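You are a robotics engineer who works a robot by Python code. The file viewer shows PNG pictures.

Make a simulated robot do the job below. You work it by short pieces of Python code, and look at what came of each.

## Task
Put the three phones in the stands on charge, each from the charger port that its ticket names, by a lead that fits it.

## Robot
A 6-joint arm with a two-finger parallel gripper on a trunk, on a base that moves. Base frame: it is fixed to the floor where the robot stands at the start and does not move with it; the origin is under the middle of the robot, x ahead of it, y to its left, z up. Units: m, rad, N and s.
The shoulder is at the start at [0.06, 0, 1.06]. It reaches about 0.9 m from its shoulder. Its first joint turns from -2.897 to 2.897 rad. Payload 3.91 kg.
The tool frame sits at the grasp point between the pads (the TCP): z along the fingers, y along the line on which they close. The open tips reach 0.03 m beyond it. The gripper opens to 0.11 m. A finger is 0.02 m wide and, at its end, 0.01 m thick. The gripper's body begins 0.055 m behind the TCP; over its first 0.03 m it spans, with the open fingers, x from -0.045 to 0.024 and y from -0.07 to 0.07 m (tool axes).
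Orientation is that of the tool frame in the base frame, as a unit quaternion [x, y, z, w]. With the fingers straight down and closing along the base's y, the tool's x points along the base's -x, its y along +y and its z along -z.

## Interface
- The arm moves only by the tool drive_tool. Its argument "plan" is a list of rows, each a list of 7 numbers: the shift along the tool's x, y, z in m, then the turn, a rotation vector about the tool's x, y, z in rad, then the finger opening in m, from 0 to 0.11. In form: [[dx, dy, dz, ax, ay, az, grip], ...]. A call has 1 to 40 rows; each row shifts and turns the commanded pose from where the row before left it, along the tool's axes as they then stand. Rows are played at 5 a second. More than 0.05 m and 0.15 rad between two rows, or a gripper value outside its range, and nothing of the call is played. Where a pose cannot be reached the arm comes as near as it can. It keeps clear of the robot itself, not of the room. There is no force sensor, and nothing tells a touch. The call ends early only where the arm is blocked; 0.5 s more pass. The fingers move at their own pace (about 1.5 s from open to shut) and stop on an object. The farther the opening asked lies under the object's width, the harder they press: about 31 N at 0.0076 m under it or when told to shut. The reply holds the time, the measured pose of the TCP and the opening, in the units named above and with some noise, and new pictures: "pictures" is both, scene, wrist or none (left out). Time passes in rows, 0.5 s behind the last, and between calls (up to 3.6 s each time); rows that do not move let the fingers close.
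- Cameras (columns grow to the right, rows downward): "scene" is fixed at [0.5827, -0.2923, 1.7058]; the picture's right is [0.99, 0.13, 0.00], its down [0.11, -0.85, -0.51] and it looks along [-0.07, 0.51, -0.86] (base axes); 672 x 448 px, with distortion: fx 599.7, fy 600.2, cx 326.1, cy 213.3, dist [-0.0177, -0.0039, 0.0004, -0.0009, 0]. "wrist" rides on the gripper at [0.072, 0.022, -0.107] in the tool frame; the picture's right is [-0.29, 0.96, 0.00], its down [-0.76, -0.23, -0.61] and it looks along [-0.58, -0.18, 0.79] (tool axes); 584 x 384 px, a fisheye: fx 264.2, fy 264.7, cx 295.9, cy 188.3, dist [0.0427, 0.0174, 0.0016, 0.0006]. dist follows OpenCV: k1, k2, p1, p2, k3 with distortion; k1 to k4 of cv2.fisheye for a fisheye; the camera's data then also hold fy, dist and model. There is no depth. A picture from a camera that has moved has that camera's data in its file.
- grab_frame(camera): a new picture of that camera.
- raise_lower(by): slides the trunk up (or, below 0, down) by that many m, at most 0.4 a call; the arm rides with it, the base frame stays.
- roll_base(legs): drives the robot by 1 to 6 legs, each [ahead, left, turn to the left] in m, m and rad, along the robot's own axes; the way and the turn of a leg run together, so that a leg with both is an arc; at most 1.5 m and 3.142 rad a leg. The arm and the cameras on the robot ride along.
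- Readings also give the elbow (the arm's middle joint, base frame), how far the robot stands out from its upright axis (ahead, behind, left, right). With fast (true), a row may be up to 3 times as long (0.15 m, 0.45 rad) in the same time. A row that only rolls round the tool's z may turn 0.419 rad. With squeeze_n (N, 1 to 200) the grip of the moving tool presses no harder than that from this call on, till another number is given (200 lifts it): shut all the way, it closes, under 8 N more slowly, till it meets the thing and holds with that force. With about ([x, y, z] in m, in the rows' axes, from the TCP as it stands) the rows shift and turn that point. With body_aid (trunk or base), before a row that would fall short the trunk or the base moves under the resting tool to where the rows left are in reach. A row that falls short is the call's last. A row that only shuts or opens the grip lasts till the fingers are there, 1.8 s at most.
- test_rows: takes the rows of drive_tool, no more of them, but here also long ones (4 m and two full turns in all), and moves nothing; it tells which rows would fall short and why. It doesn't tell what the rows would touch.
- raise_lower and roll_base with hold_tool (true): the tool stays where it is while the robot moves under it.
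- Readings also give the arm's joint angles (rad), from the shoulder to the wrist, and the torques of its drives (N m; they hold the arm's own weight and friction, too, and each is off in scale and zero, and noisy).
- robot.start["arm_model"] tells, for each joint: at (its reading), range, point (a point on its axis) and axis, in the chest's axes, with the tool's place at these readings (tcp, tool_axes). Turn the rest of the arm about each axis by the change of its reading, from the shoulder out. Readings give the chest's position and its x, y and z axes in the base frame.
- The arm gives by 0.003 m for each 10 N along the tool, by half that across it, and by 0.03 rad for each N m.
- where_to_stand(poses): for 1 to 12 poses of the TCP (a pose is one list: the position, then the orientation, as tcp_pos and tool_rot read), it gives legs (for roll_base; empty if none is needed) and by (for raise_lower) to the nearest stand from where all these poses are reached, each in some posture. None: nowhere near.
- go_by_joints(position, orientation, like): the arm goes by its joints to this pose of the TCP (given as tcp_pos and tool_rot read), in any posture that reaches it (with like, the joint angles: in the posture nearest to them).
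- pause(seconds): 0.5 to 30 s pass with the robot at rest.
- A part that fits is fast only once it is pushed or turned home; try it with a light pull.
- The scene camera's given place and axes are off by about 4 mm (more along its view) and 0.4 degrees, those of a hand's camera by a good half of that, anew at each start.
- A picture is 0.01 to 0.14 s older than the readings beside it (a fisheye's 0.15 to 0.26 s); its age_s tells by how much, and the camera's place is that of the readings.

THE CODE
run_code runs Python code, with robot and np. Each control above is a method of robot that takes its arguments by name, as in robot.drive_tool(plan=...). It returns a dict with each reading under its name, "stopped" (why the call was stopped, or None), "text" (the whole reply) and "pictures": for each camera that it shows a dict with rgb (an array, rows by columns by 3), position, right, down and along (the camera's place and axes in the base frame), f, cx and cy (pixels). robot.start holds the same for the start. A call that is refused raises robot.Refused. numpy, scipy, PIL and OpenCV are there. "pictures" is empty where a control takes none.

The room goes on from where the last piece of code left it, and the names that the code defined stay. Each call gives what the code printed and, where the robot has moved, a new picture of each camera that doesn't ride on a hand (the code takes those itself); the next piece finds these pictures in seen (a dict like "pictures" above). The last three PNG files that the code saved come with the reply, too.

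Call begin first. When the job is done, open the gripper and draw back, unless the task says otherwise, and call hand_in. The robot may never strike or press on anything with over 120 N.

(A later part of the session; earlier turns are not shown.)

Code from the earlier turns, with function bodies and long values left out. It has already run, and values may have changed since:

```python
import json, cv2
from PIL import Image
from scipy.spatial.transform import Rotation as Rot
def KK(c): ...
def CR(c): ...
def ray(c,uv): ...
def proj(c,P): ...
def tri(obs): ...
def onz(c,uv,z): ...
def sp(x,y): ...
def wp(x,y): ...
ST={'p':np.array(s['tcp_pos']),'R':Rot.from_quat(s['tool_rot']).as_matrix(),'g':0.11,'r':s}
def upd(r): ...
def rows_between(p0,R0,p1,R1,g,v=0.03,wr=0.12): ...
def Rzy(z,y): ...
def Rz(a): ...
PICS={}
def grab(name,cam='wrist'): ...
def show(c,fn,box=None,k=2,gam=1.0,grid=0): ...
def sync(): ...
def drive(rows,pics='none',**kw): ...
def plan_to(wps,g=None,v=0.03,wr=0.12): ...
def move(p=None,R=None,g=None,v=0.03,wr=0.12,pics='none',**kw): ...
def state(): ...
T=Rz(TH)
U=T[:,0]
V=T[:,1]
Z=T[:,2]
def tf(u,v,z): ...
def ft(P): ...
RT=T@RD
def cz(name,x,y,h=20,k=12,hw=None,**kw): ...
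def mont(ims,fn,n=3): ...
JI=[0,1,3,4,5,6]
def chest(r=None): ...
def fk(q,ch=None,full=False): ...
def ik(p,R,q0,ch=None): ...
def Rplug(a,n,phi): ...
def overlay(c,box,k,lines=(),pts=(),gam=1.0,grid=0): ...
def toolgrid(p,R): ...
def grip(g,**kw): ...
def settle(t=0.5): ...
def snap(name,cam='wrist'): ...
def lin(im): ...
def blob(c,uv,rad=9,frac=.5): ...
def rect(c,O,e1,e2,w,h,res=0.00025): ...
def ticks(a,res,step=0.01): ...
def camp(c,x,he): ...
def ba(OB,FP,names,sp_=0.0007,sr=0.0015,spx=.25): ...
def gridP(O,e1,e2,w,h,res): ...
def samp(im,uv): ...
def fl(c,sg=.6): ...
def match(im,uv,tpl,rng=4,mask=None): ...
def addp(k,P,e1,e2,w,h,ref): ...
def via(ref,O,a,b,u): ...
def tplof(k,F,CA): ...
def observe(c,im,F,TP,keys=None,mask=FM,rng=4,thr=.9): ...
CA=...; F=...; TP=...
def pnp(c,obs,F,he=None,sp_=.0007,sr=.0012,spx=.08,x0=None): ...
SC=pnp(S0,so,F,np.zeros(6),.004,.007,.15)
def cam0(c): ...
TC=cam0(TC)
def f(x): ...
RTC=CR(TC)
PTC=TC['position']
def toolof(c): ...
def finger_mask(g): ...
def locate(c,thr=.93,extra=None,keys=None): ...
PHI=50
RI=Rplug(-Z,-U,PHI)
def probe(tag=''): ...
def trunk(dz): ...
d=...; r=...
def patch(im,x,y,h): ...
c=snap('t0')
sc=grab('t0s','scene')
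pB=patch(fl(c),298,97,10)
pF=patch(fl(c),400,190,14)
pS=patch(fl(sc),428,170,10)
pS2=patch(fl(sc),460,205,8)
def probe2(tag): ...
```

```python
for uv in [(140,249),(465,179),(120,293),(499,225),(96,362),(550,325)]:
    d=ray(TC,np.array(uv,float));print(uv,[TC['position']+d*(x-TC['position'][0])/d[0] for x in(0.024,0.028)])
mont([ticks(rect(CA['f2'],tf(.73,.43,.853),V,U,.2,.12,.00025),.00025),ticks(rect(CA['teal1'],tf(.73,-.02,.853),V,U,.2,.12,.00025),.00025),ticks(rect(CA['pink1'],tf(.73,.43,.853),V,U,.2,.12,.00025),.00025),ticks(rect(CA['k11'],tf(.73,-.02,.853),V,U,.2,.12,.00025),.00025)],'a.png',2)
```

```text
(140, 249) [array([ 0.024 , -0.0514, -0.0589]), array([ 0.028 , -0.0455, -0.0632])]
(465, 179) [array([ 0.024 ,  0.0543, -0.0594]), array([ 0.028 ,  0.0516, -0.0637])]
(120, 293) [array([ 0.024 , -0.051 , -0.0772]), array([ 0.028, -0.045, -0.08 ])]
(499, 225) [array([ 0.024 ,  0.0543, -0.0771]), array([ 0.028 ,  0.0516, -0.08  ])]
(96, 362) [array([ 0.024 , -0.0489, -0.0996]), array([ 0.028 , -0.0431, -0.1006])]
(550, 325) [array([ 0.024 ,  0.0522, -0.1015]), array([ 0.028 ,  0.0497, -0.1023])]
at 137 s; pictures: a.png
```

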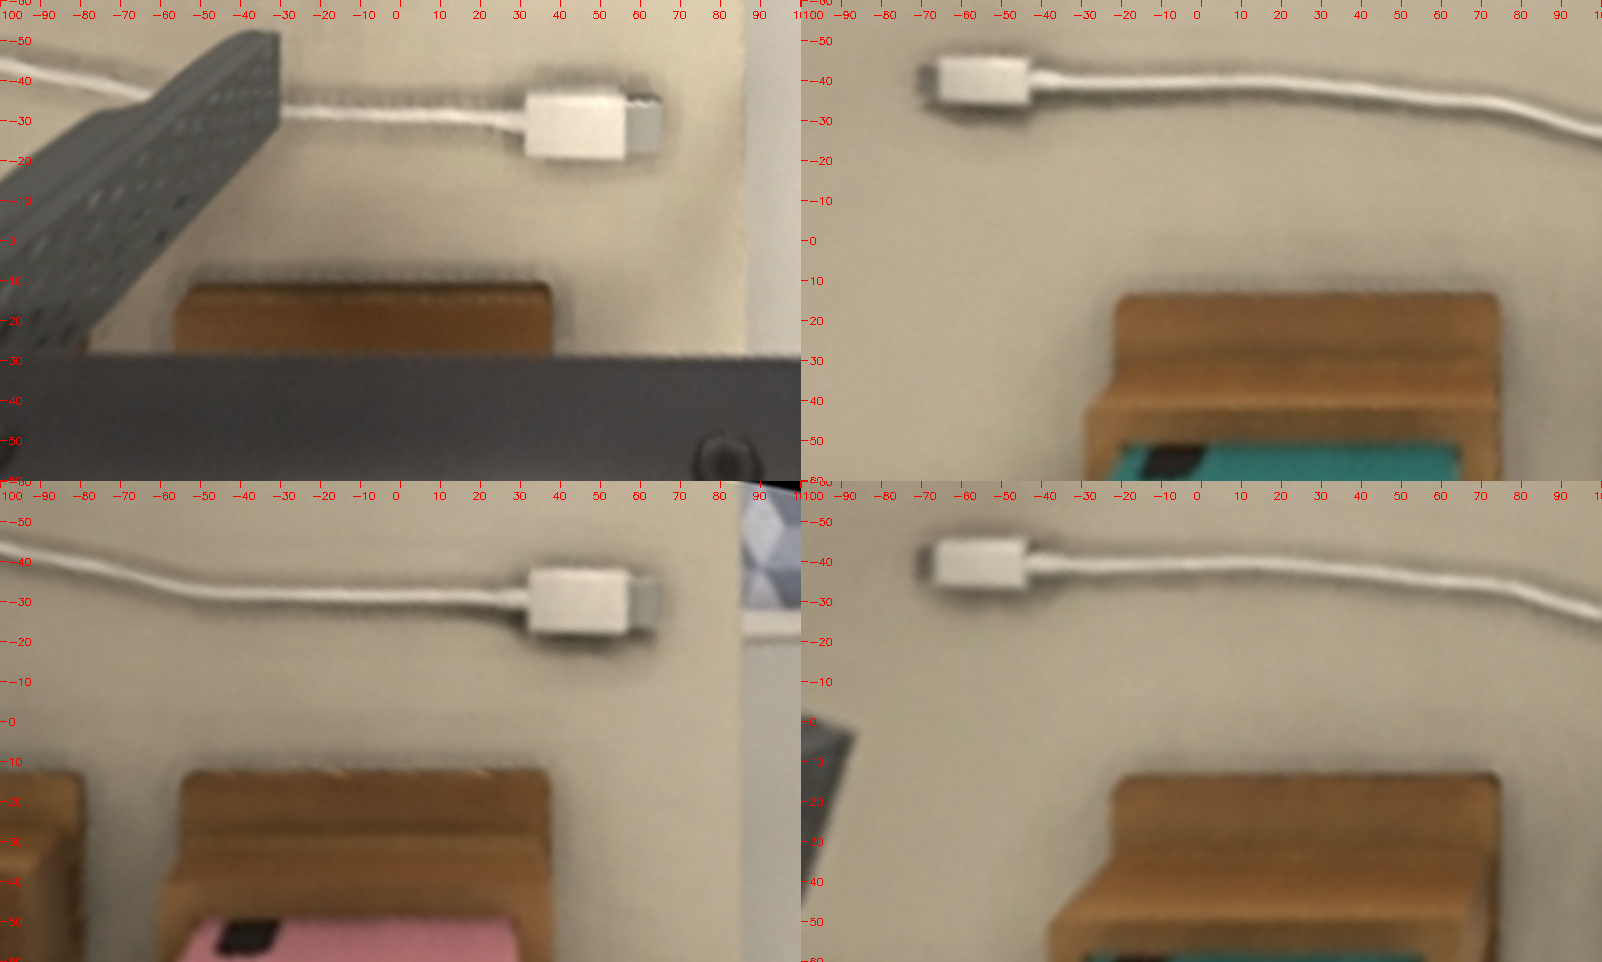

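```python
ZT=0.8495
APEX=np.array([-0.0097,0.0005,0.0282])
cf,sf=np.cos(np.radians(PHI)),np.sin(np.radians(PHI))
aT=np.array([cf,0,sf]);nT=np.array([sf,0,-cf]);yT=np.array([0,1.,0])
DIM={'A':dict(L=.024,w=.015,t=.0075,l=.009,tw=.012,tt=.0045),'C':dict(L=.022,w=.0115,t=.006,l=.0065,tw=.0083,tt=.0026),'R':dict(L=.023,w=.009,t=.009,l=.009,tw=.0035,tt=.0035)}
def boxlines(O,a,w,n,l0,l1,W,Tk,col):
    c=lambda i,j,k:O+a*(l0,l1)[i]+w*W/2*j+n*Tk/2*k
    return [(np.array([c(0,-1,1),c(1,-1,1),c(1,1,1),c(0,1,1),c(0,-1,1)]),col),(np.array([c(1,-1,1),c(1,-1,-1),c(1,1,-1),c(1,1,1)]),col)]
def pluglines(O,a,n,kind):
    d=DIM[kind];w=np.cross(a,n)
    return boxlines(O,a,w,n,-d['L'],0,d['w'],d['t'],(255,0,0))+boxlines(O,a,w,n,0,d['l'],d['tw'],d['tt'],(0,0,255))
def hdir(deg): return T@np.array([np.cos(np.radians(deg)),np.sin(np.radians(deg)),0])
def grasp_pose(O,deg,back,h):
    a=hdir(deg);R=Rplug(a,Z,PHI);ap=O-back*a;ap[2]=ZT+h
    return ap-R@APEX,R
def check(rows):
    t=robot.test_rows(plan=rows[:40])['text']
    if 'would fall short' in t: raise RuntimeError(t)
def go(wps,g=None,v=0.025,wr=0.1,st=.6):
    rows=plan_to(wps,g,v,wr);check(rows);r=drive(rows)
    if st: settle(st)
    return r
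def sview(fn,box=(280,10,540,440),k=3,gam=1.):
    return show(grab('sc','scene'),fn,box,k,gam)
Ow=tf(.7003,.4865,ZT)   # centre of the body's front face
p,R=grasp_pose(Ow,82,.016,.04)
go([(tf(.62,.25,1.03),None),(tf(.60,.36,1.0),R)],g=0.034);state()
go([(p+[-.03,0,.02],R),(p,R)]);state()
c=snap('wa1');d=cam0(c);show(c,'a.png')
Image.fromarray(ticks(rect(d,tf(.70,.475,ZT+.0075),V,U,.08,.06,.0001),.0001,.005)).save('b.png')
```

```text
t 143.2 p [0.5622 0.4146 0.9987] err mm [-0.5 -1.3 -1.3] mrad [9. 4. 4.] gap 0.0336 q [-0.038, 0.405, 0.0, 1.365, 0.902, 1.314, 1.529] tau [-0.01, -12.56, -0.17, -6.85, 0.89, 0.05, 0.02]
t 146.4 p [0.6474 0.5179 0.9169] err mm [-1.2 -2.2  1.8] mrad [4. 6. 4.] gap 0.0336 q [-0.208, 0.759, 0.0, 1.077, 0.925, 1.143, 1.578] tau [-0.21, -18.06, -0.2, -6.47, 0.88, 0.01, -0.02]
at 146 s; pictures: scene, a.png, b.png
```

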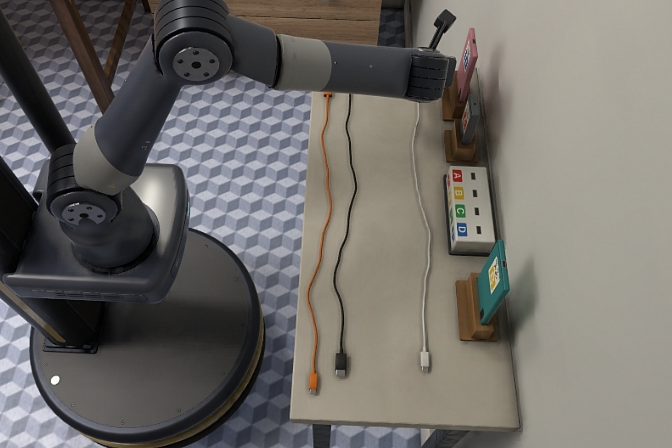

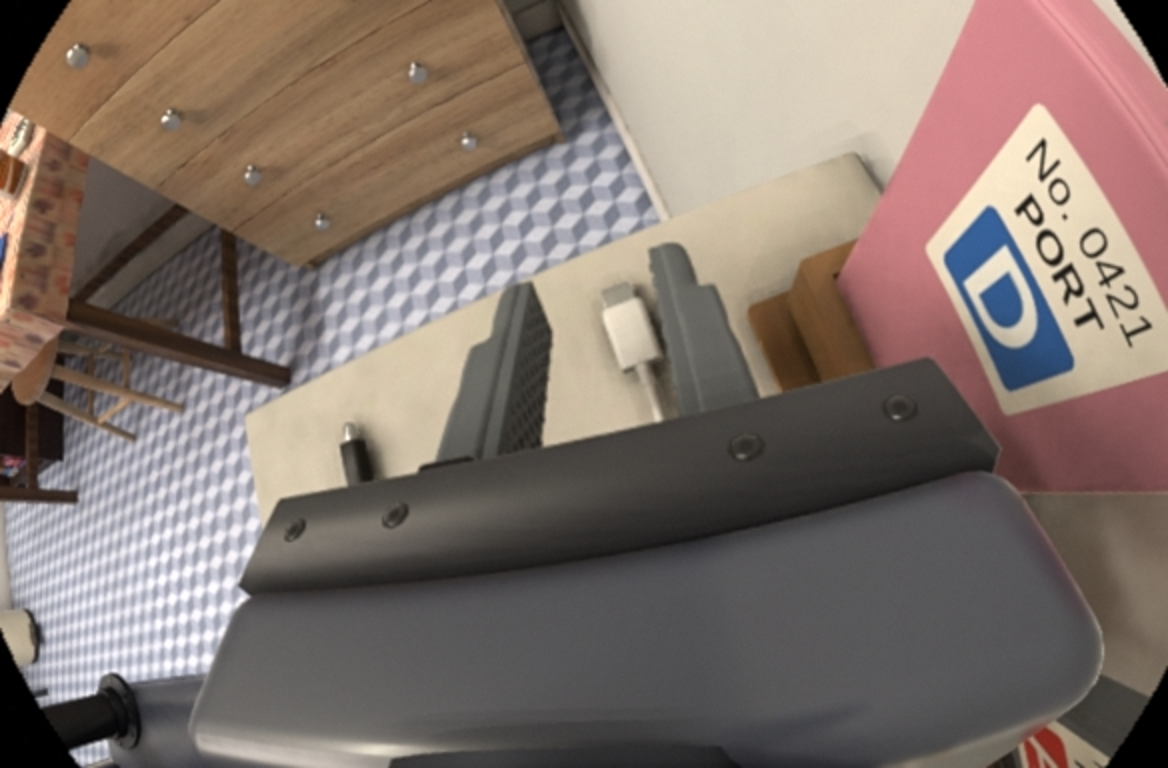

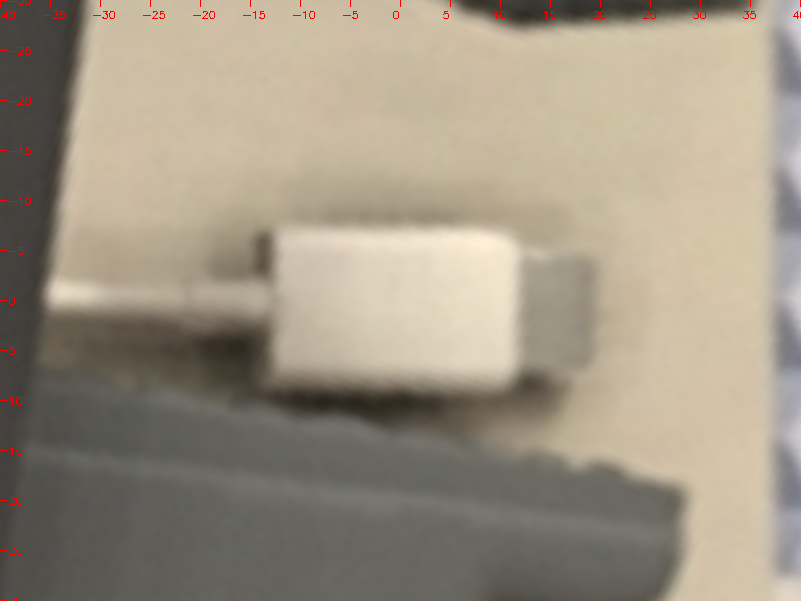

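```python
Ow=tf(.7006,.4868,ZT)
def apexz(): 
    c=snap('tmp');p,R=toolof(cam0(c));p2,R2=fk(ST['r']['joint angles'])
    return np.round(1000*np.array([(ST['cp']+ST['cR']@APEX)[2],(p+R@APEX)[2],(ST['p']+ST['R']@APEX)[2],(p2+R2@APEX)[2]]),1)
def plugview(name,O,deg,kind,k=10,h=32,cam=None):
    d=cam or cam0(PICS[name]);O=np.array(O);O[2]=ZT+DIM[kind]['t']/2;uv=proj(d,O-0.008*hdir(deg))
    return overlay(d,(round(uv[0])-h,round(uv[1])-h,round(uv[0])+h,round(uv[1])+h),k,pluglines(O,hdir(deg),Z,kind))
ims=[]
for h in [.012,.005,.002,0.0]:
    p,R=grasp_pose(Ow,82,.016,h);go([(p,R)],v=.008);c=snap('wa_%d'%(h*1000));print(h,apexz(),ST['r']['joint torques'])
    ims.append(plugview('wa_%d'%(h*1000),Ow,89,'A',8,40))
mont(ims,'a.png',2)
```

```text
0.012 [861.5 861.8 860.8 860.8] [0.29, -18.84, -0.36, -6.25, 0.89, 0.08, -0.02]
0.005 [854.5 855.9 855.  854.6] [-0.05, -18.95, -0.43, -6.33, 0.79, 0.13, -0.01]
0.002 [851.5 851.5 851.2 851.6] [0.68, -16.8, -0.5, -5.07, 0.28, 0.19, 0.07]
0.0 [849.5 851.5 851.2 851.1] [0.77, -14.57, -0.72, -3.88, -0.38, 0.05, 0.0]
at 151 s; pictures: scene, a.png
```

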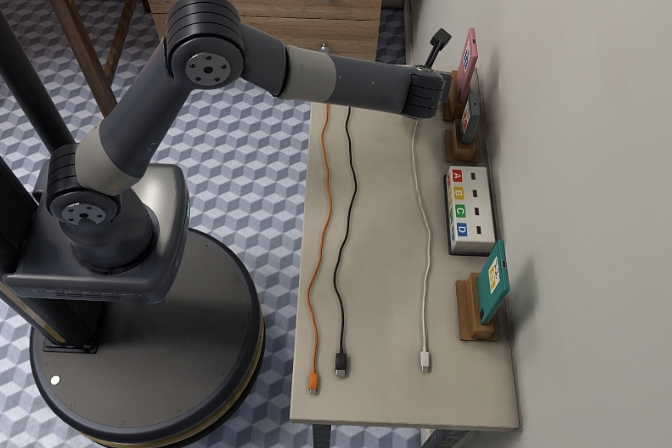

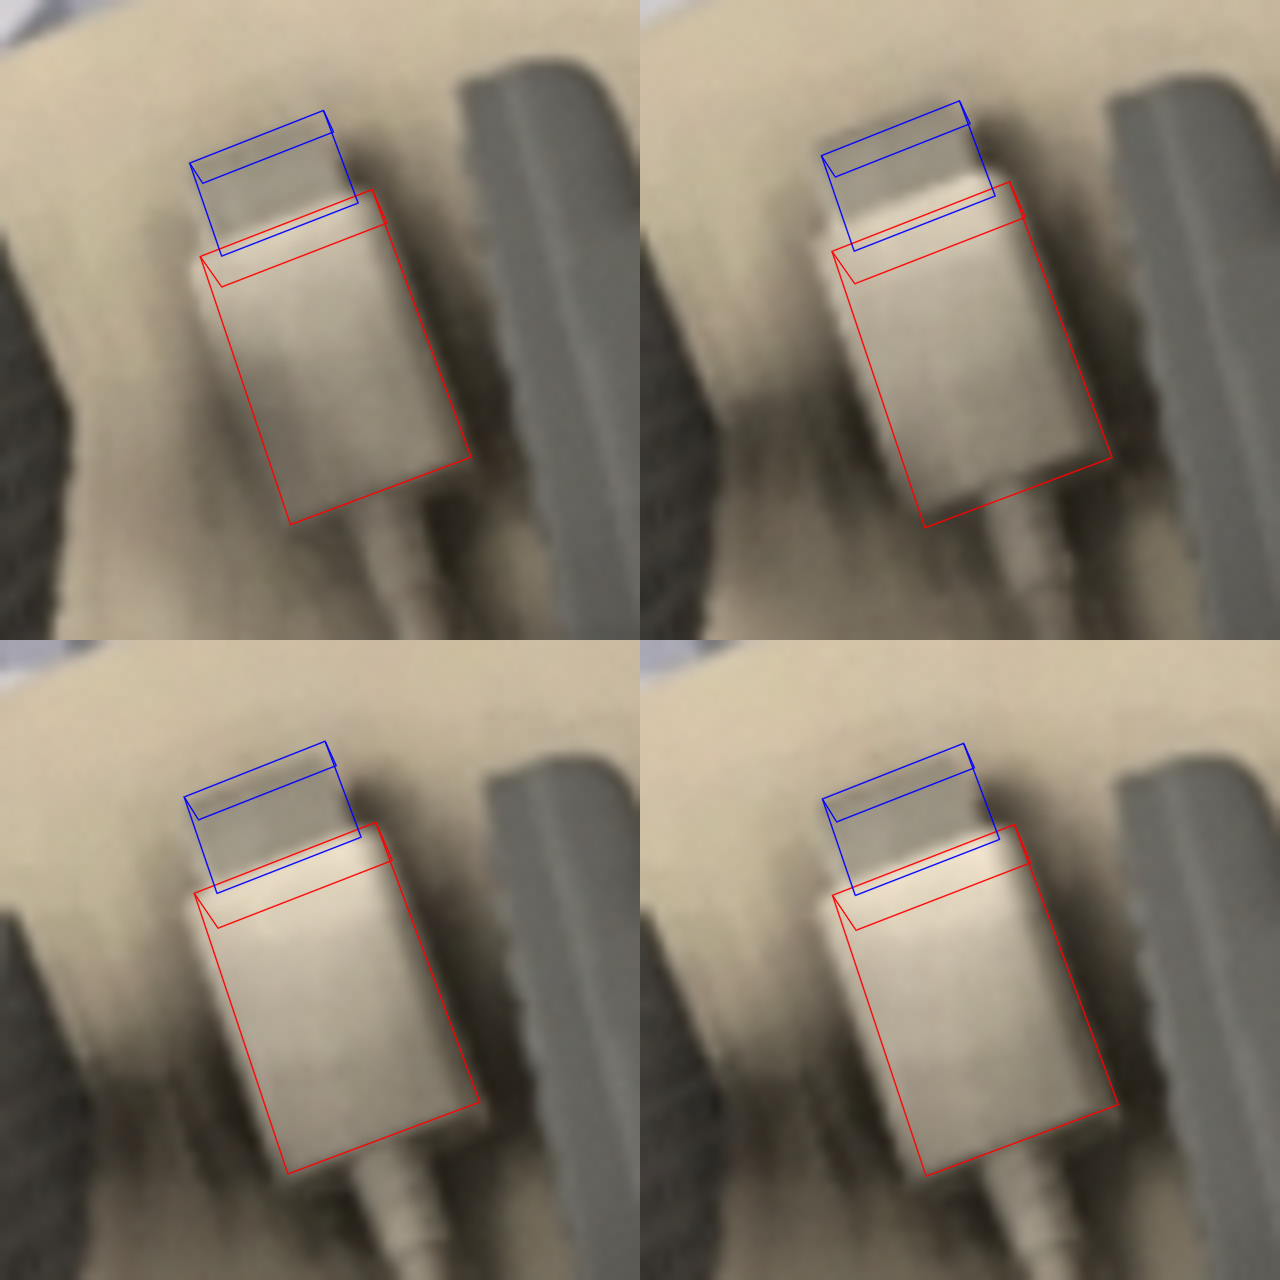

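```python
def taus(n=3):
    t=[]
    for i in range(n): settle(.5);t.append(ST['r']['joint torques'])
    return np.mean(t,0)[JI]
SIG=np.array([.15,.15,.12,.05,.04,.03])
def force(t,t0,pt=None):
    p,R,pts,axs=fk(ST['r']['joint angles'],full=True);P=p+R@(np.array([0.01,0,.04]) if pt is None else pt)
    J=np.cross(axs,P-pts)
    Fv=np.linalg.lstsq(J/SIG[:,None],-(t-t0)/SIG,rcond=None)[0];return ft(Fv)
p,R=grasp_pose(Ow,82,.016,.0026);go([(p,R)]);print(apexz(),ST['r']['joint torques'])
grip(0.0);settle(.5);print(apexz(),ST['r']['joint torques'],ST['r']['finger_gap'])
c1=snap('wa_g')
go([(ST['cp']+.015*Z,None)],v=.005);state();c2=snap('wa_l')
def handcam(c):
    d=dict(TC);d['rgb']=c['rgb'];return d
H0=0.0015   # table lies this far under APEX at touch
def handrect(c,hn,w=.05,h=.036,res=.0001,ac=.012,gam=1):
    O=APEX+ac*aT+(hn-H0)*nT;O[1]=0
    a=rect(handcam(c),O,aT,yT,w,h,res)
    return ticks((255*(a/255.)**gam).astype(np.uint8),res,.005)
mont([show(c1,None,(250,90,350,190),5)[:361,:501-1],show(c2,None,(250,90,350,190),5)[:361,:500],handrect(c1,.006)[:,:500],handrect(c2,.006)[:,:500]],'a.png',2)
```

```text
[852.1 852.4 852.4 851.8] [0.4, -18.28, -0.45, -6.05, 0.69, 0.05, 0.02]
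[852.1 851.8 852.3 851.5] [0.19, -18.49, -0.49, -6.4, 0.86, 0.11, 0.0] 0.0151
t 155.5 p [0.6491 0.5199 0.8912] err mm [ 0.3 -0.5 -1.5] mrad [5. 5. 2.] gap 0.0151 q [-0.209, 0.789, 0.0, 1.101, 0.946, 1.11, 1.531] tau [-0.01, -18.35, -0.35, -6.58, 0.87, 0.06, -0.01]
at 156 s; pictures: scene, a.png
```

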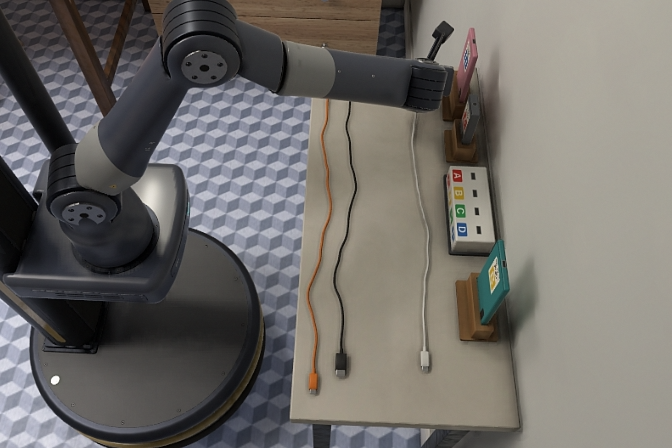

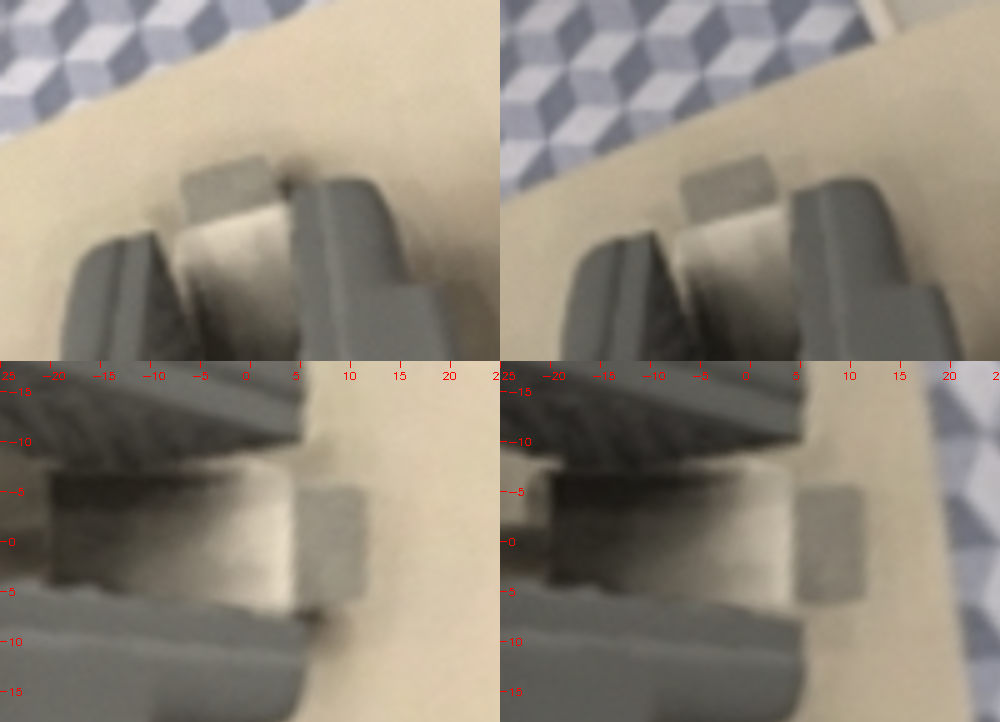

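```python
def slerp(R0,R1,t): return R0@Rot.from_rotvec(Rot.from_matrix(R0.T@R1).as_rotvec()*t).as_matrix()
Rg=ST['cR'].copy()
go([(tf(.67,.42,.95),None),(tf(.66,.34,.99),slerp(Rg,RI,.5))]);state();a=sview(None)
go([(tf(.68,.23,.99),RI)]);state();b=sview(None);mont([a,b],'a.png',2)
c3=snap('wa_c');show(c3,'b.png')
mont([handrect(c2,.0052),handrect(c3,.0052)],'c.png',2)
```

```text
t 159.5 p [0.624  0.4007 0.9896] err mm [-0.4 -1.  -0.4] mrad [ 4.  5. -1.] gap 0.0151 q [-0.188, 0.503, 0.0, 1.075, 0.278, 1.293, 0.986] tau [0.1, -14.7, -0.65, -7.13, 0.31, -0.26, 0.06]
t 163.3 p [0.6557 0.2927 0.99  ] err mm [ 0.9 -1.4 -0. ] mrad [1. 3. 0.] gap 0.0151 q [-0.105, 0.321, 0.0, 1.422, -0.101, 0.705, 0.157] tau [-0.25, -11.85, -0.28, -7.24, -0.07, -0.76, 0.04]
at 163 s; pictures: scene, a.png, b.png, c.png
```

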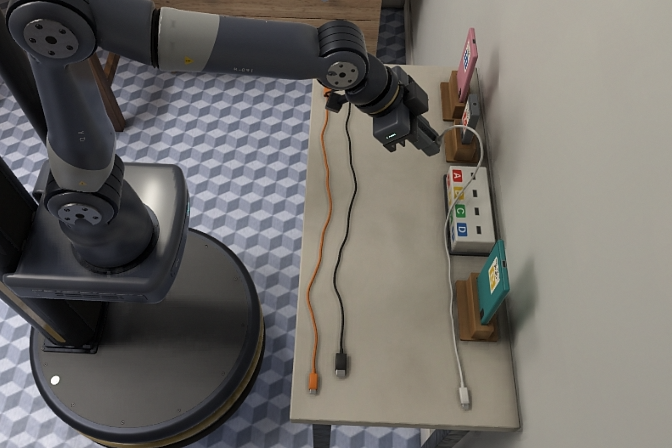

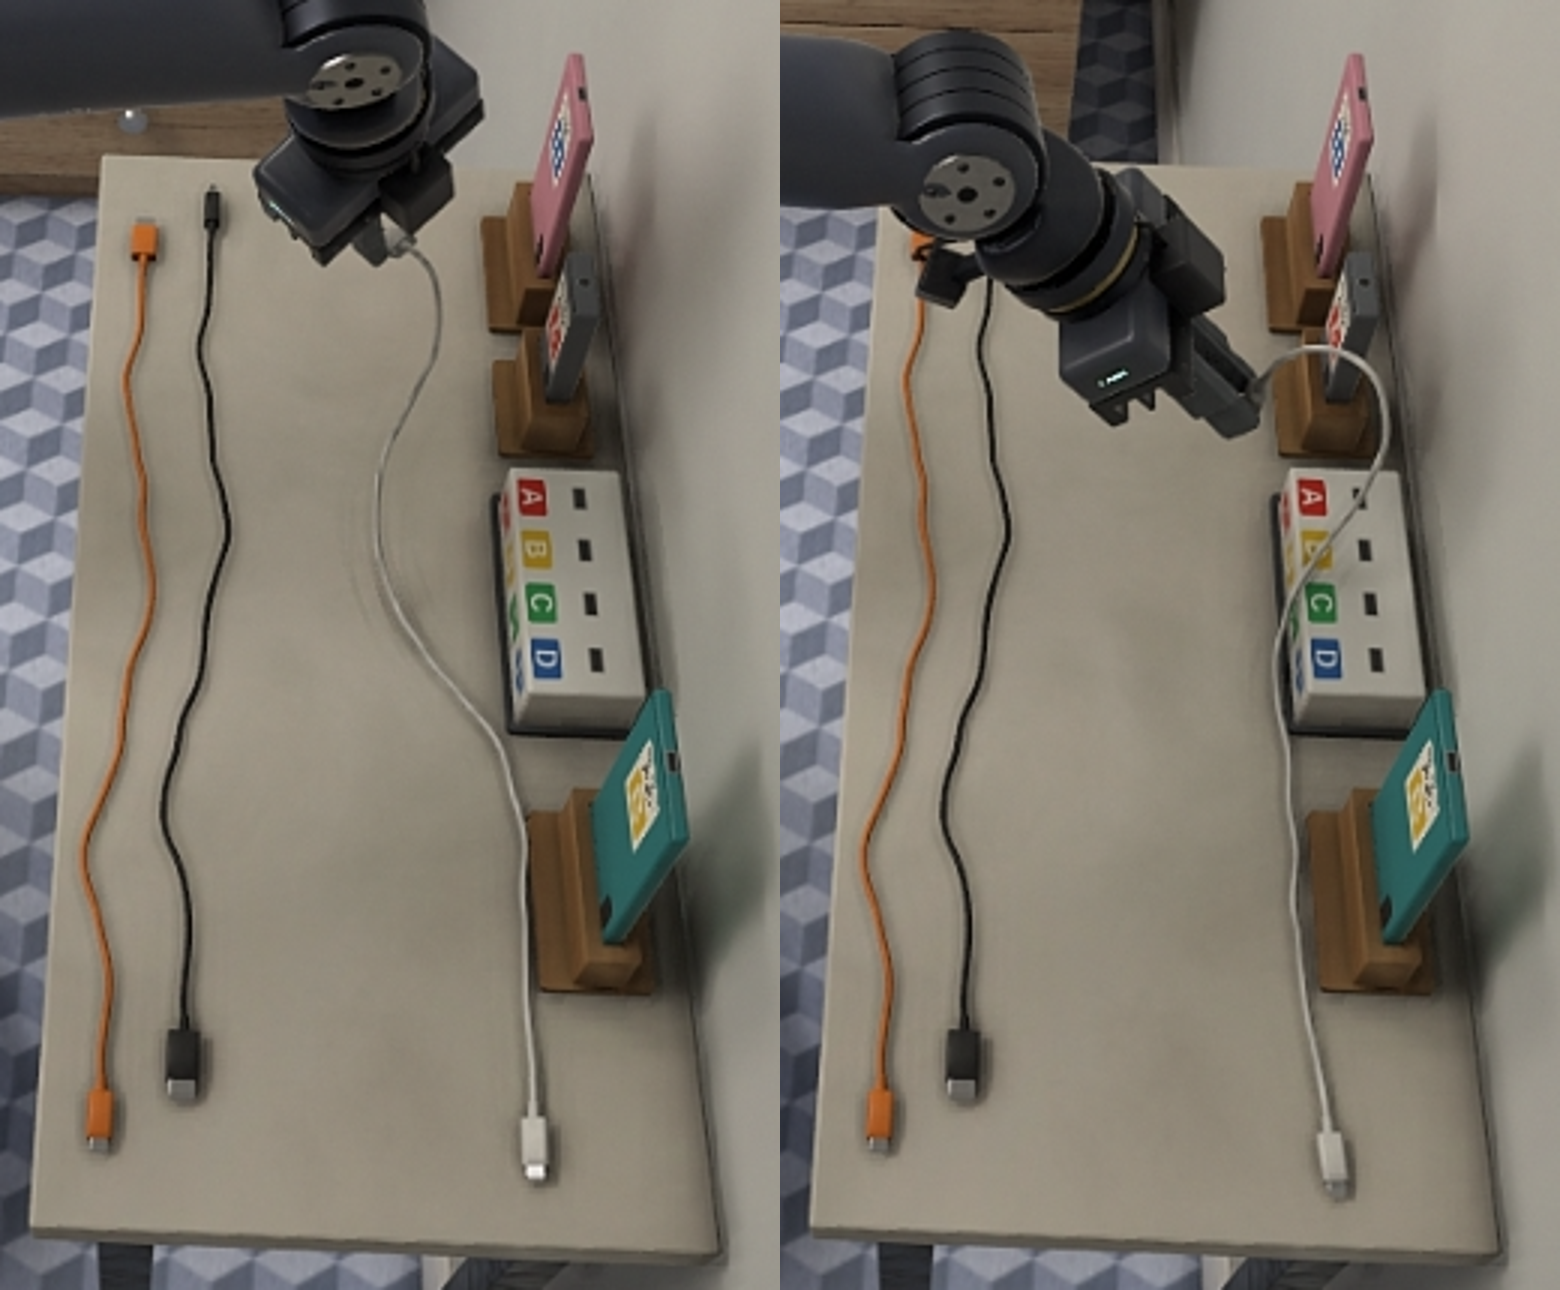

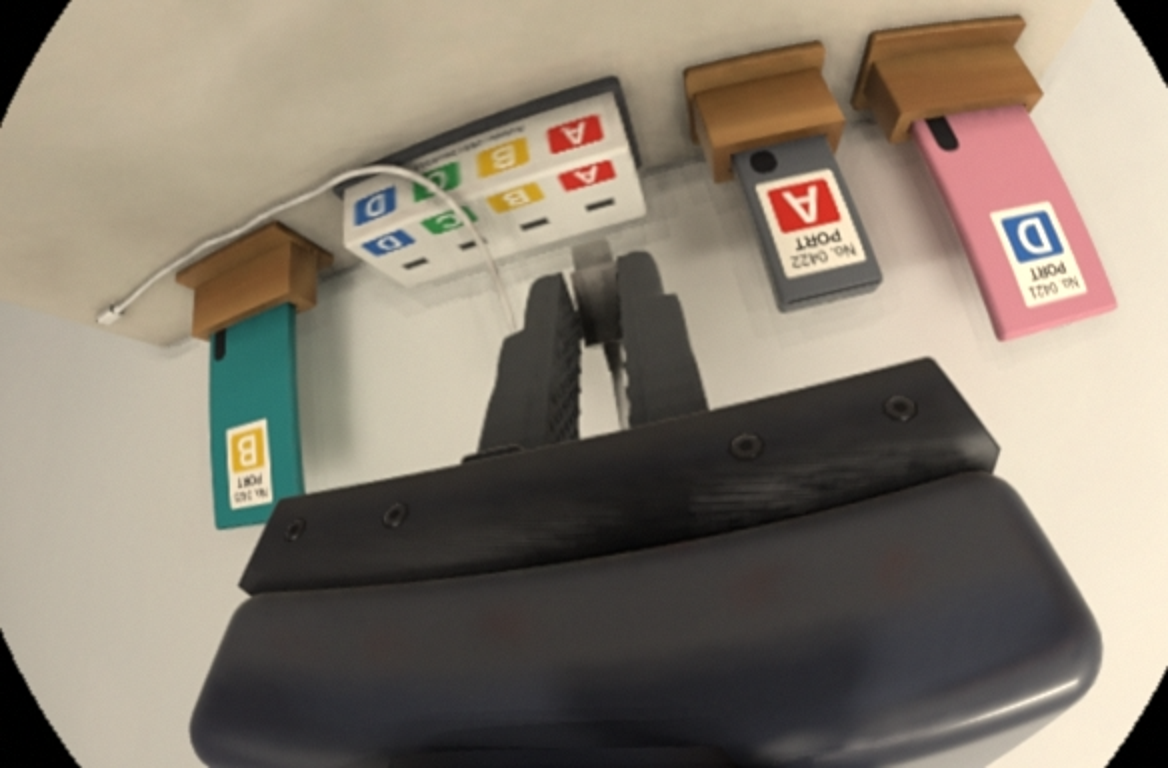

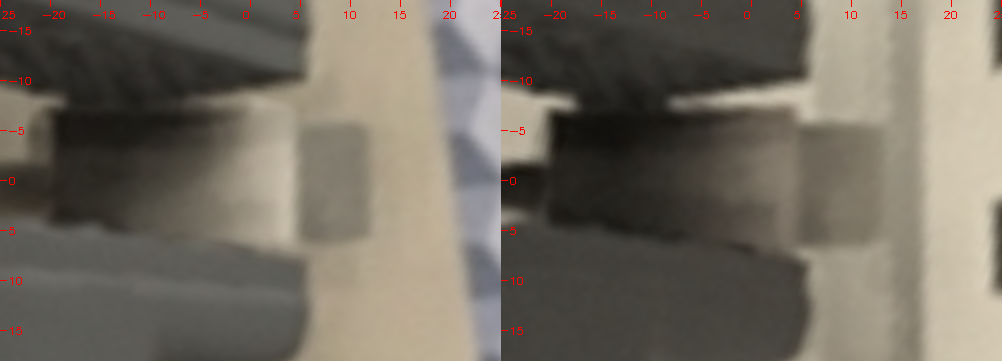

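```python
print(ft(onz(SC,sp(1332-780,1158),ZT+.004)))
Rg2=Rplug(hdir(100),Z,PHI)
go([(tf(.64,.33,1.0),slerp(RI,Rg2,.5)),(tf(.56,.36,1.03),Rg2)]);state();a=sview(None)
go([(tf(.52,.36,1.10),Rplug(hdir(112),Z,PHI))],v=.015);state();b=sview(None);mont([a,b],'a.png',2)
```

```text
[ 0.7434 -0.1227  0.8535]
t 168.5 p [0.5218 0.4105 1.0295] err mm [-1.1 -1.5 -0.5] mrad [ 5.  2. -5.] gap 0.0151 q [-0.042, 0.408, 0.0, 1.265, 0.867, 1.606, 1.407] tau [-0.06, -12.65, -0.59, -6.81, 0.95, 0.2, -0.01]
t 170.8 p [0.4829 0.4072 1.1006] err mm [-0.2 -1.   0.6] mrad [4. 1. 2.] gap 0.0151 q [-0.063, 0.368, 0.0, 1.108, 0.871, 1.88, 1.431] tau [0.16, -12.1, -0.25, -6.65, 0.9, 0.13, 0.02]
at 171 s; pictures: scene, a.png
```

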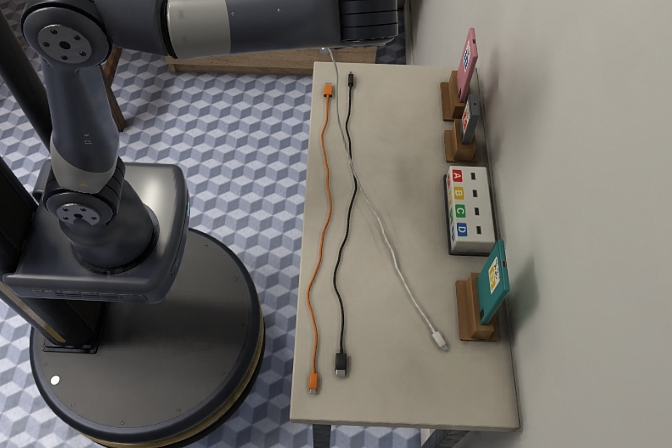

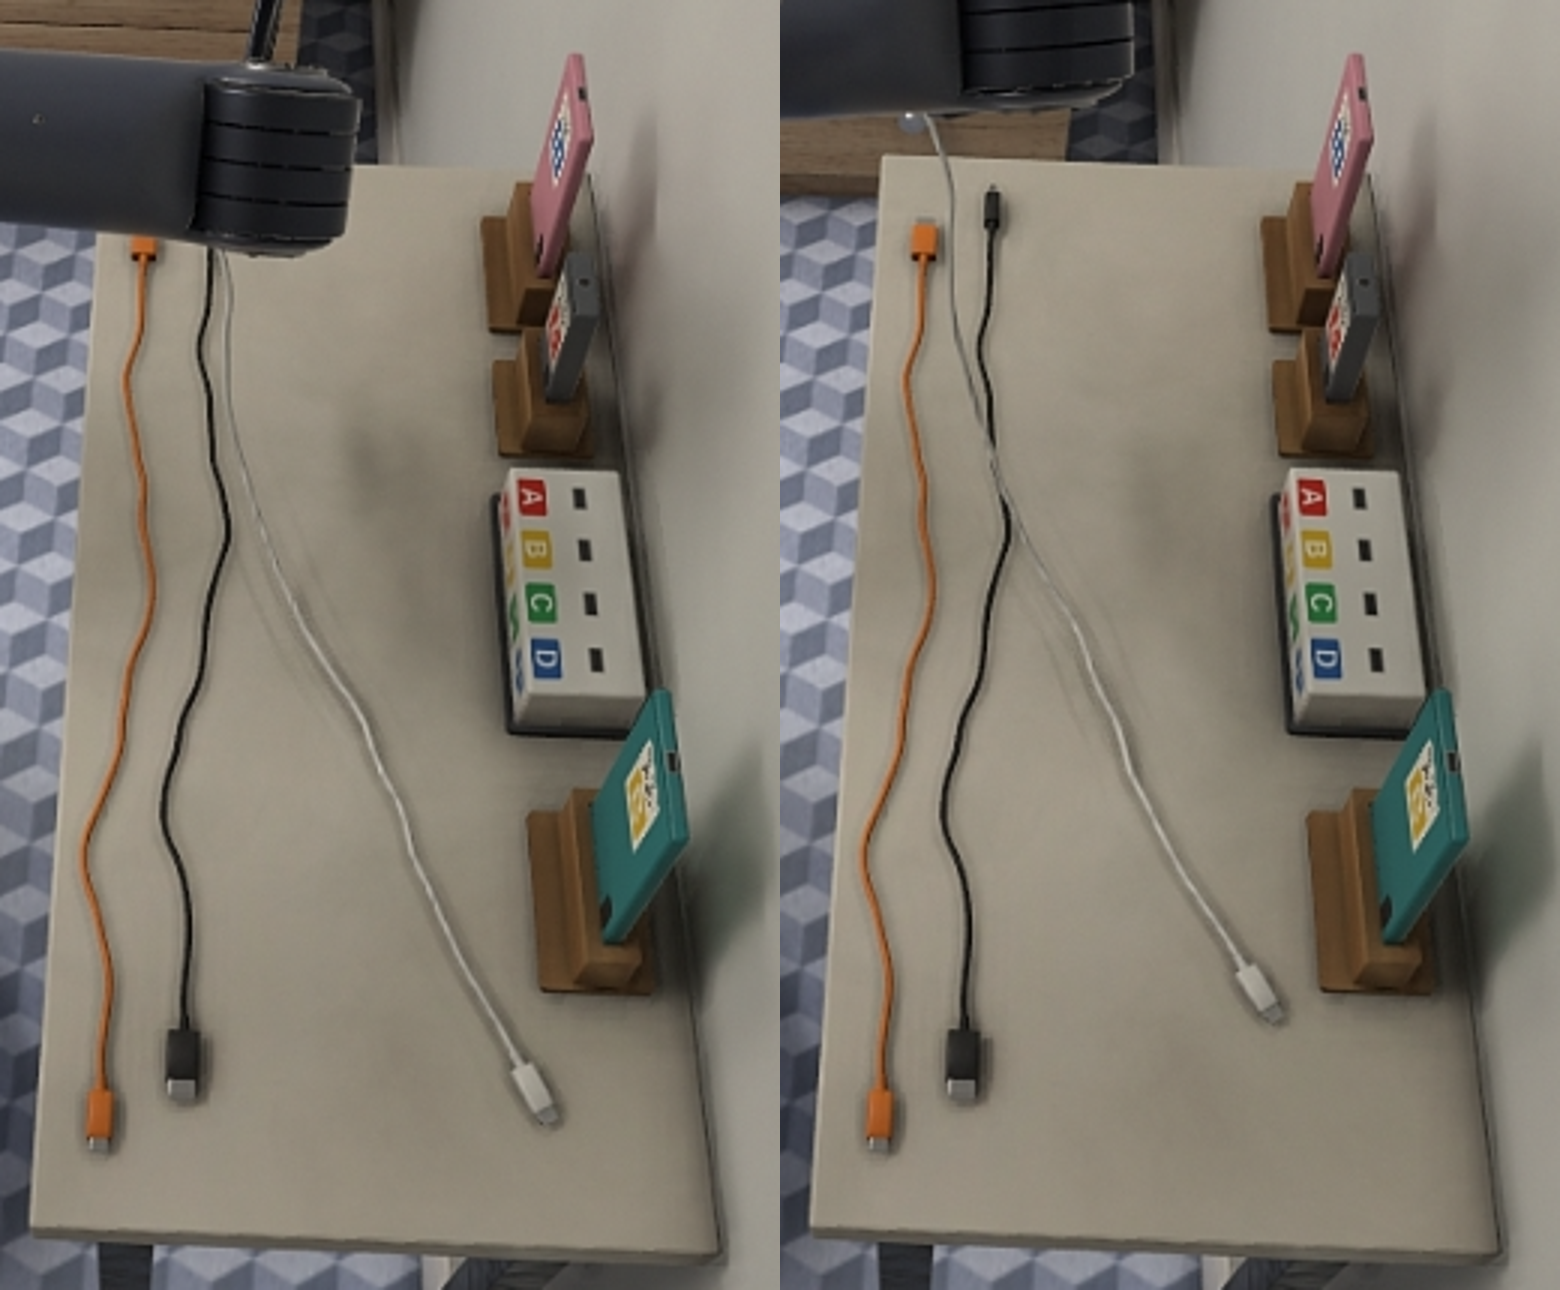

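```python
go([(tf(.50,.33,1.20),Rplug(hdir(115),Z,PHI-15))],v=.012);a=sview(None)
print(ST['r']['joint angles'])
Rg3=Rplug(hdir(92),Z,PHI)
go([(tf(.60,.40,1.10),slerp(ST['cR'],Rg3,.6)),(tf(.645,.45,.97),Rg3),(tf(.645,.465,.90),Rg3)],v=.015);state();b=sview(None);mont([a,b],'a.png',2)
```

```text
Traceback (most recent call last):
  File "code28", line 2, in <module>
    go([(tf(.50,.33,1.20),Rplug(hdir(115),Z,PHI-15))],v=.012);a=sview(None)
    ~~^^^^^^^^^^^^^^^^^^^^^^^^^^^^^^^^^^^^^^^^^^^^^^^^^^^^^^^
  File "code23", line 21, in go
    rows=plan_to(wps,g,v,wr);check(rows);r=drive(rows)
                             ~~~~~^^^^^^
  File "code23", line 19, in check
    if 'would fall short' in t: raise RuntimeError(t)
                                ^^^^^^^^^^^^^^^^^^^^^
RuntimeError: would fall short: row 5, 6, 7, 8, 9 (row 5: joint 5 at its end (1 is at the shoulder); short by 0.004 m and 0.017 rad; the last pose is in reach with the trunk moved by 0.1 m; with body_aid the robot looks for a place from which the rows are in reach)
at 171 s; pictures: scene
```

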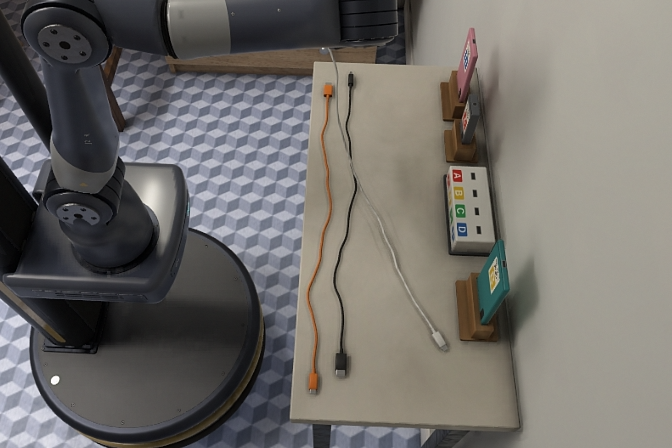

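```python
go([(tf(.51,.41,1.11),None)],v=.012);a=sview(None)
Rg3=Rplug(hdir(92),Z,PHI)
go([(tf(.59,.43,1.06),slerp(ST['cR'],Rg3,.6)),(tf(.645,.46,.96),Rg3),(tf(.645,.465,.90),Rg3)],v=.015);state();b=sview(None);mont([a,b],'a.png',2)
```

```text
t 178.4 p [0.5962 0.5235 0.9013] err mm [-1.3 -1.2  1.3] mrad [ 4.  4. -1.] gap 0.0151 q [-0.232, 0.719, 0.0, 1.189, 0.937, 1.208, 1.426] tau [0.12, -16.99, -0.16, -6.67, 0.92, 0.18, 0.01]
at 178 s; pictures: scene, a.png
```

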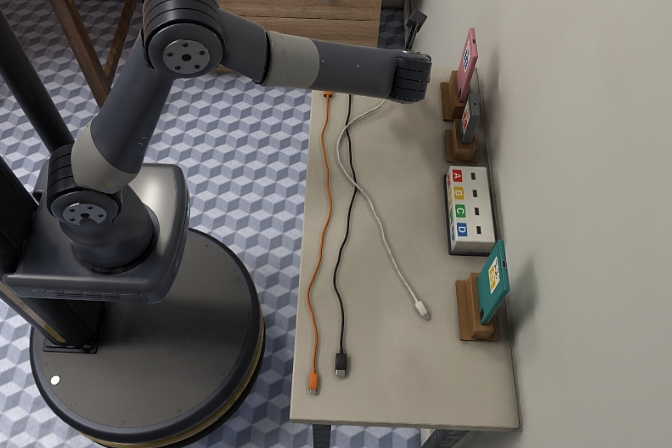

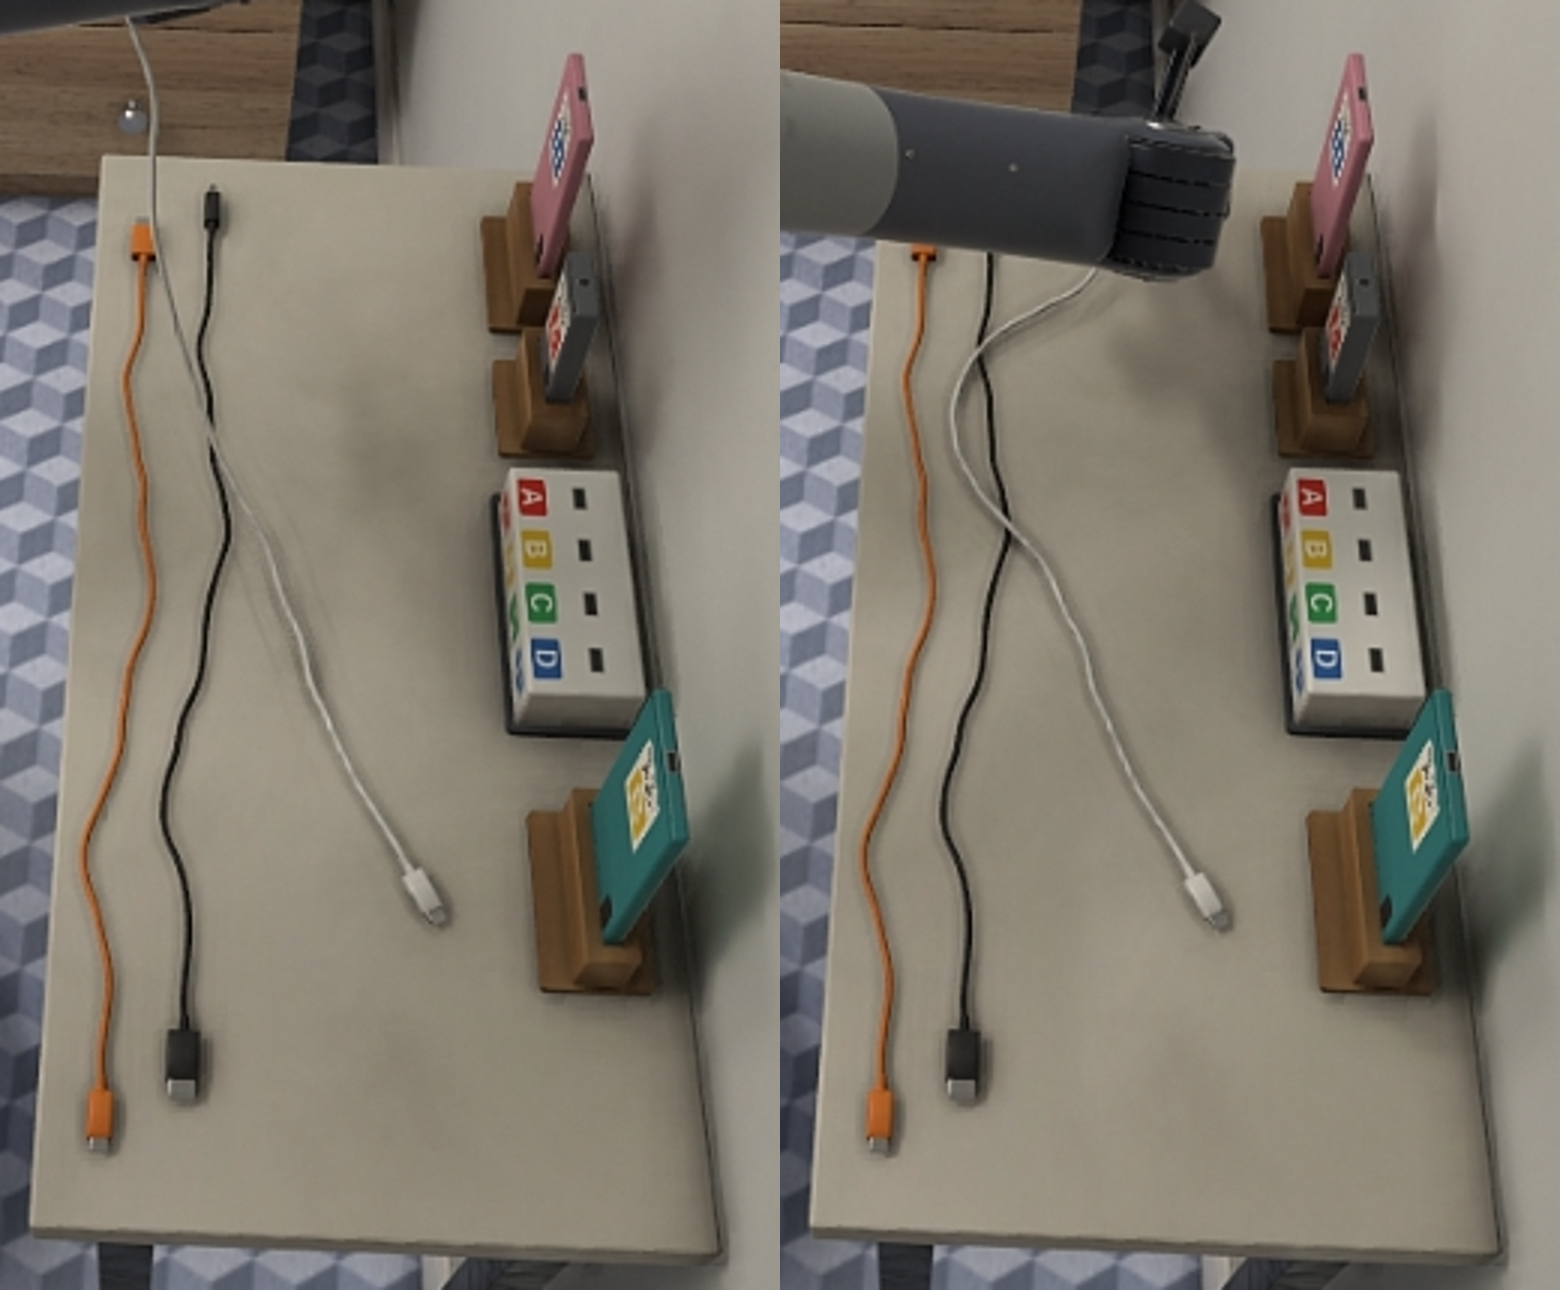

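```python
p,R=grasp_pose(tf(.645,.49,ZT),92,.016,.003);go([(p,R)],v=.008);print(apexz(),ST['r']['joint torques'])
grip(.034);settle();go([(p+[0,0,.05],R)],v=.012);c=snap('wa_rel');show(c,'b.png',(180,80,420,260),4)
b1=onz(SC,sp(1191-780,876),ZT+.003);f1=onz(SC,sp(1212-780,911),ZT+.003);print(ft(b1),ft(f1))
deg=np.degrees(np.arctan2(*(ft(f1-b1)[[1,0]])));print(deg)
p,R=grasp_pose(f1,deg,.013,.04)
R0=Rplug(hdir(0),Z,25)
go([(tf(.62,.36,1.0),Rplug(hdir(70),Z,35))])
print([np.round(ik(tf(.62,.2,1.0),Rplug(hdir(dg),Z,25),ST['r']['joint angles'])[0],2) for dg in (60,30,0,-30,-60)])
print(np.round(ik(p,R,[.18,.8,0,1.1,-.9,1.1,-1.4])[0],2))
```

```text
[852.5 854.5 854.6 853.4] [0.63, -16.51, -0.38, -5.06, 0.41, 0.22, 0.05]
[0.6821 0.017  0.8525] [ 0.692  -0.0015  0.8525]
-61.71247057033728
[array([0.14, 0.38, 0.  , 1.23, 0.41, 1.38, 1.91]), array([0.07, 0.29, 0.  , 1.35, 0.26, 1.15, 2.48]), array([0.04, 0.25, 0.  , 1.4 , 0.1 , 1.05, 3.  ]), array([0.21, 0.19, 0.  , 1.57, 0.29, 0.87, 3.  ]), array([-0.2 ,  0.39,  0.  ,  1.21,  2.72, -1.4 ,  1.29])]
[ 0.05  0.56  0.    1.4  -0.98  0.91 -1.59]
at 186 s; pictures: scene, b.png
```

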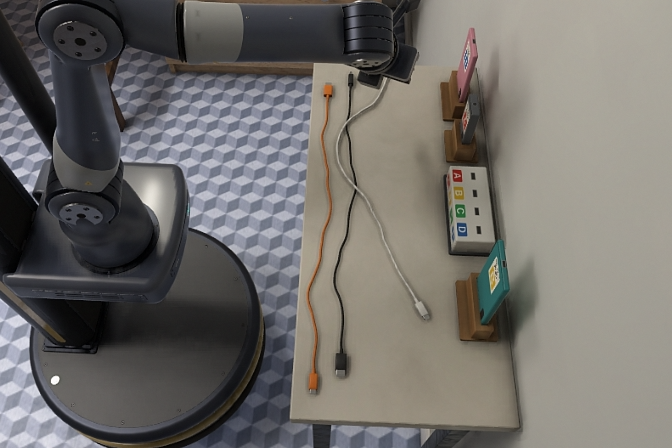

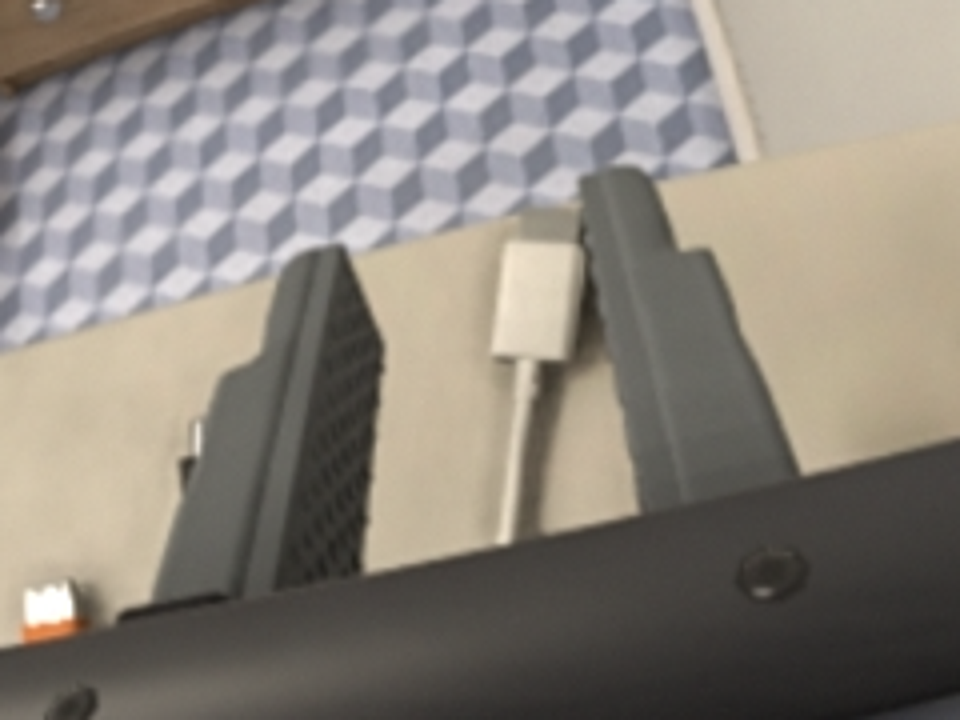

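```python
p,R=grasp_pose(f1,deg,.013,.035)
go([(tf(.60,.25,1.02),RT),(tf(.62,.08,1.0),R)],g=.028,wr=.13);state()
go([(p,R)]);state()
c=snap('wc1');d=cam0(c);show(c,'a.png')
def tablerect(c,O,deg,h,w=.06,hh=.04,res=.0001):
    O=np.array(O);O[2]=ZT+h;a=hdir(deg)
    return ticks(rect(c,O,a,np.cross(a,Z),w,hh,res),res,.005)
mont([tablerect(d,f1,deg,.006)],'b.png',1)
```

```text
t 193.8 p [0.6077 0.1413 0.999 ] err mm [-1.8  2.2 -1. ] mrad [ 8.  8. -1.] gap 0.0278 q [-0.08, 0.318, 0.0, 1.473, -0.887, 1.115, -1.672] tau [-0.11, -10.94, -0.55, -6.96, -0.74, -0.05, 0.04]
t 195.7 p [0.6717 0.0877 0.9062] err mm [-1.9 -1.  -3.9] mrad [ 8.  8. -1.] gap 0.0278 q [0.052, 0.564, 0.0, 1.422, -0.979, 0.897, -1.578] tau [0.23, -15.36, -0.54, -6.23, -0.73, 0.08, -0.01]
at 196 s; pictures: scene, a.png, b.png
```

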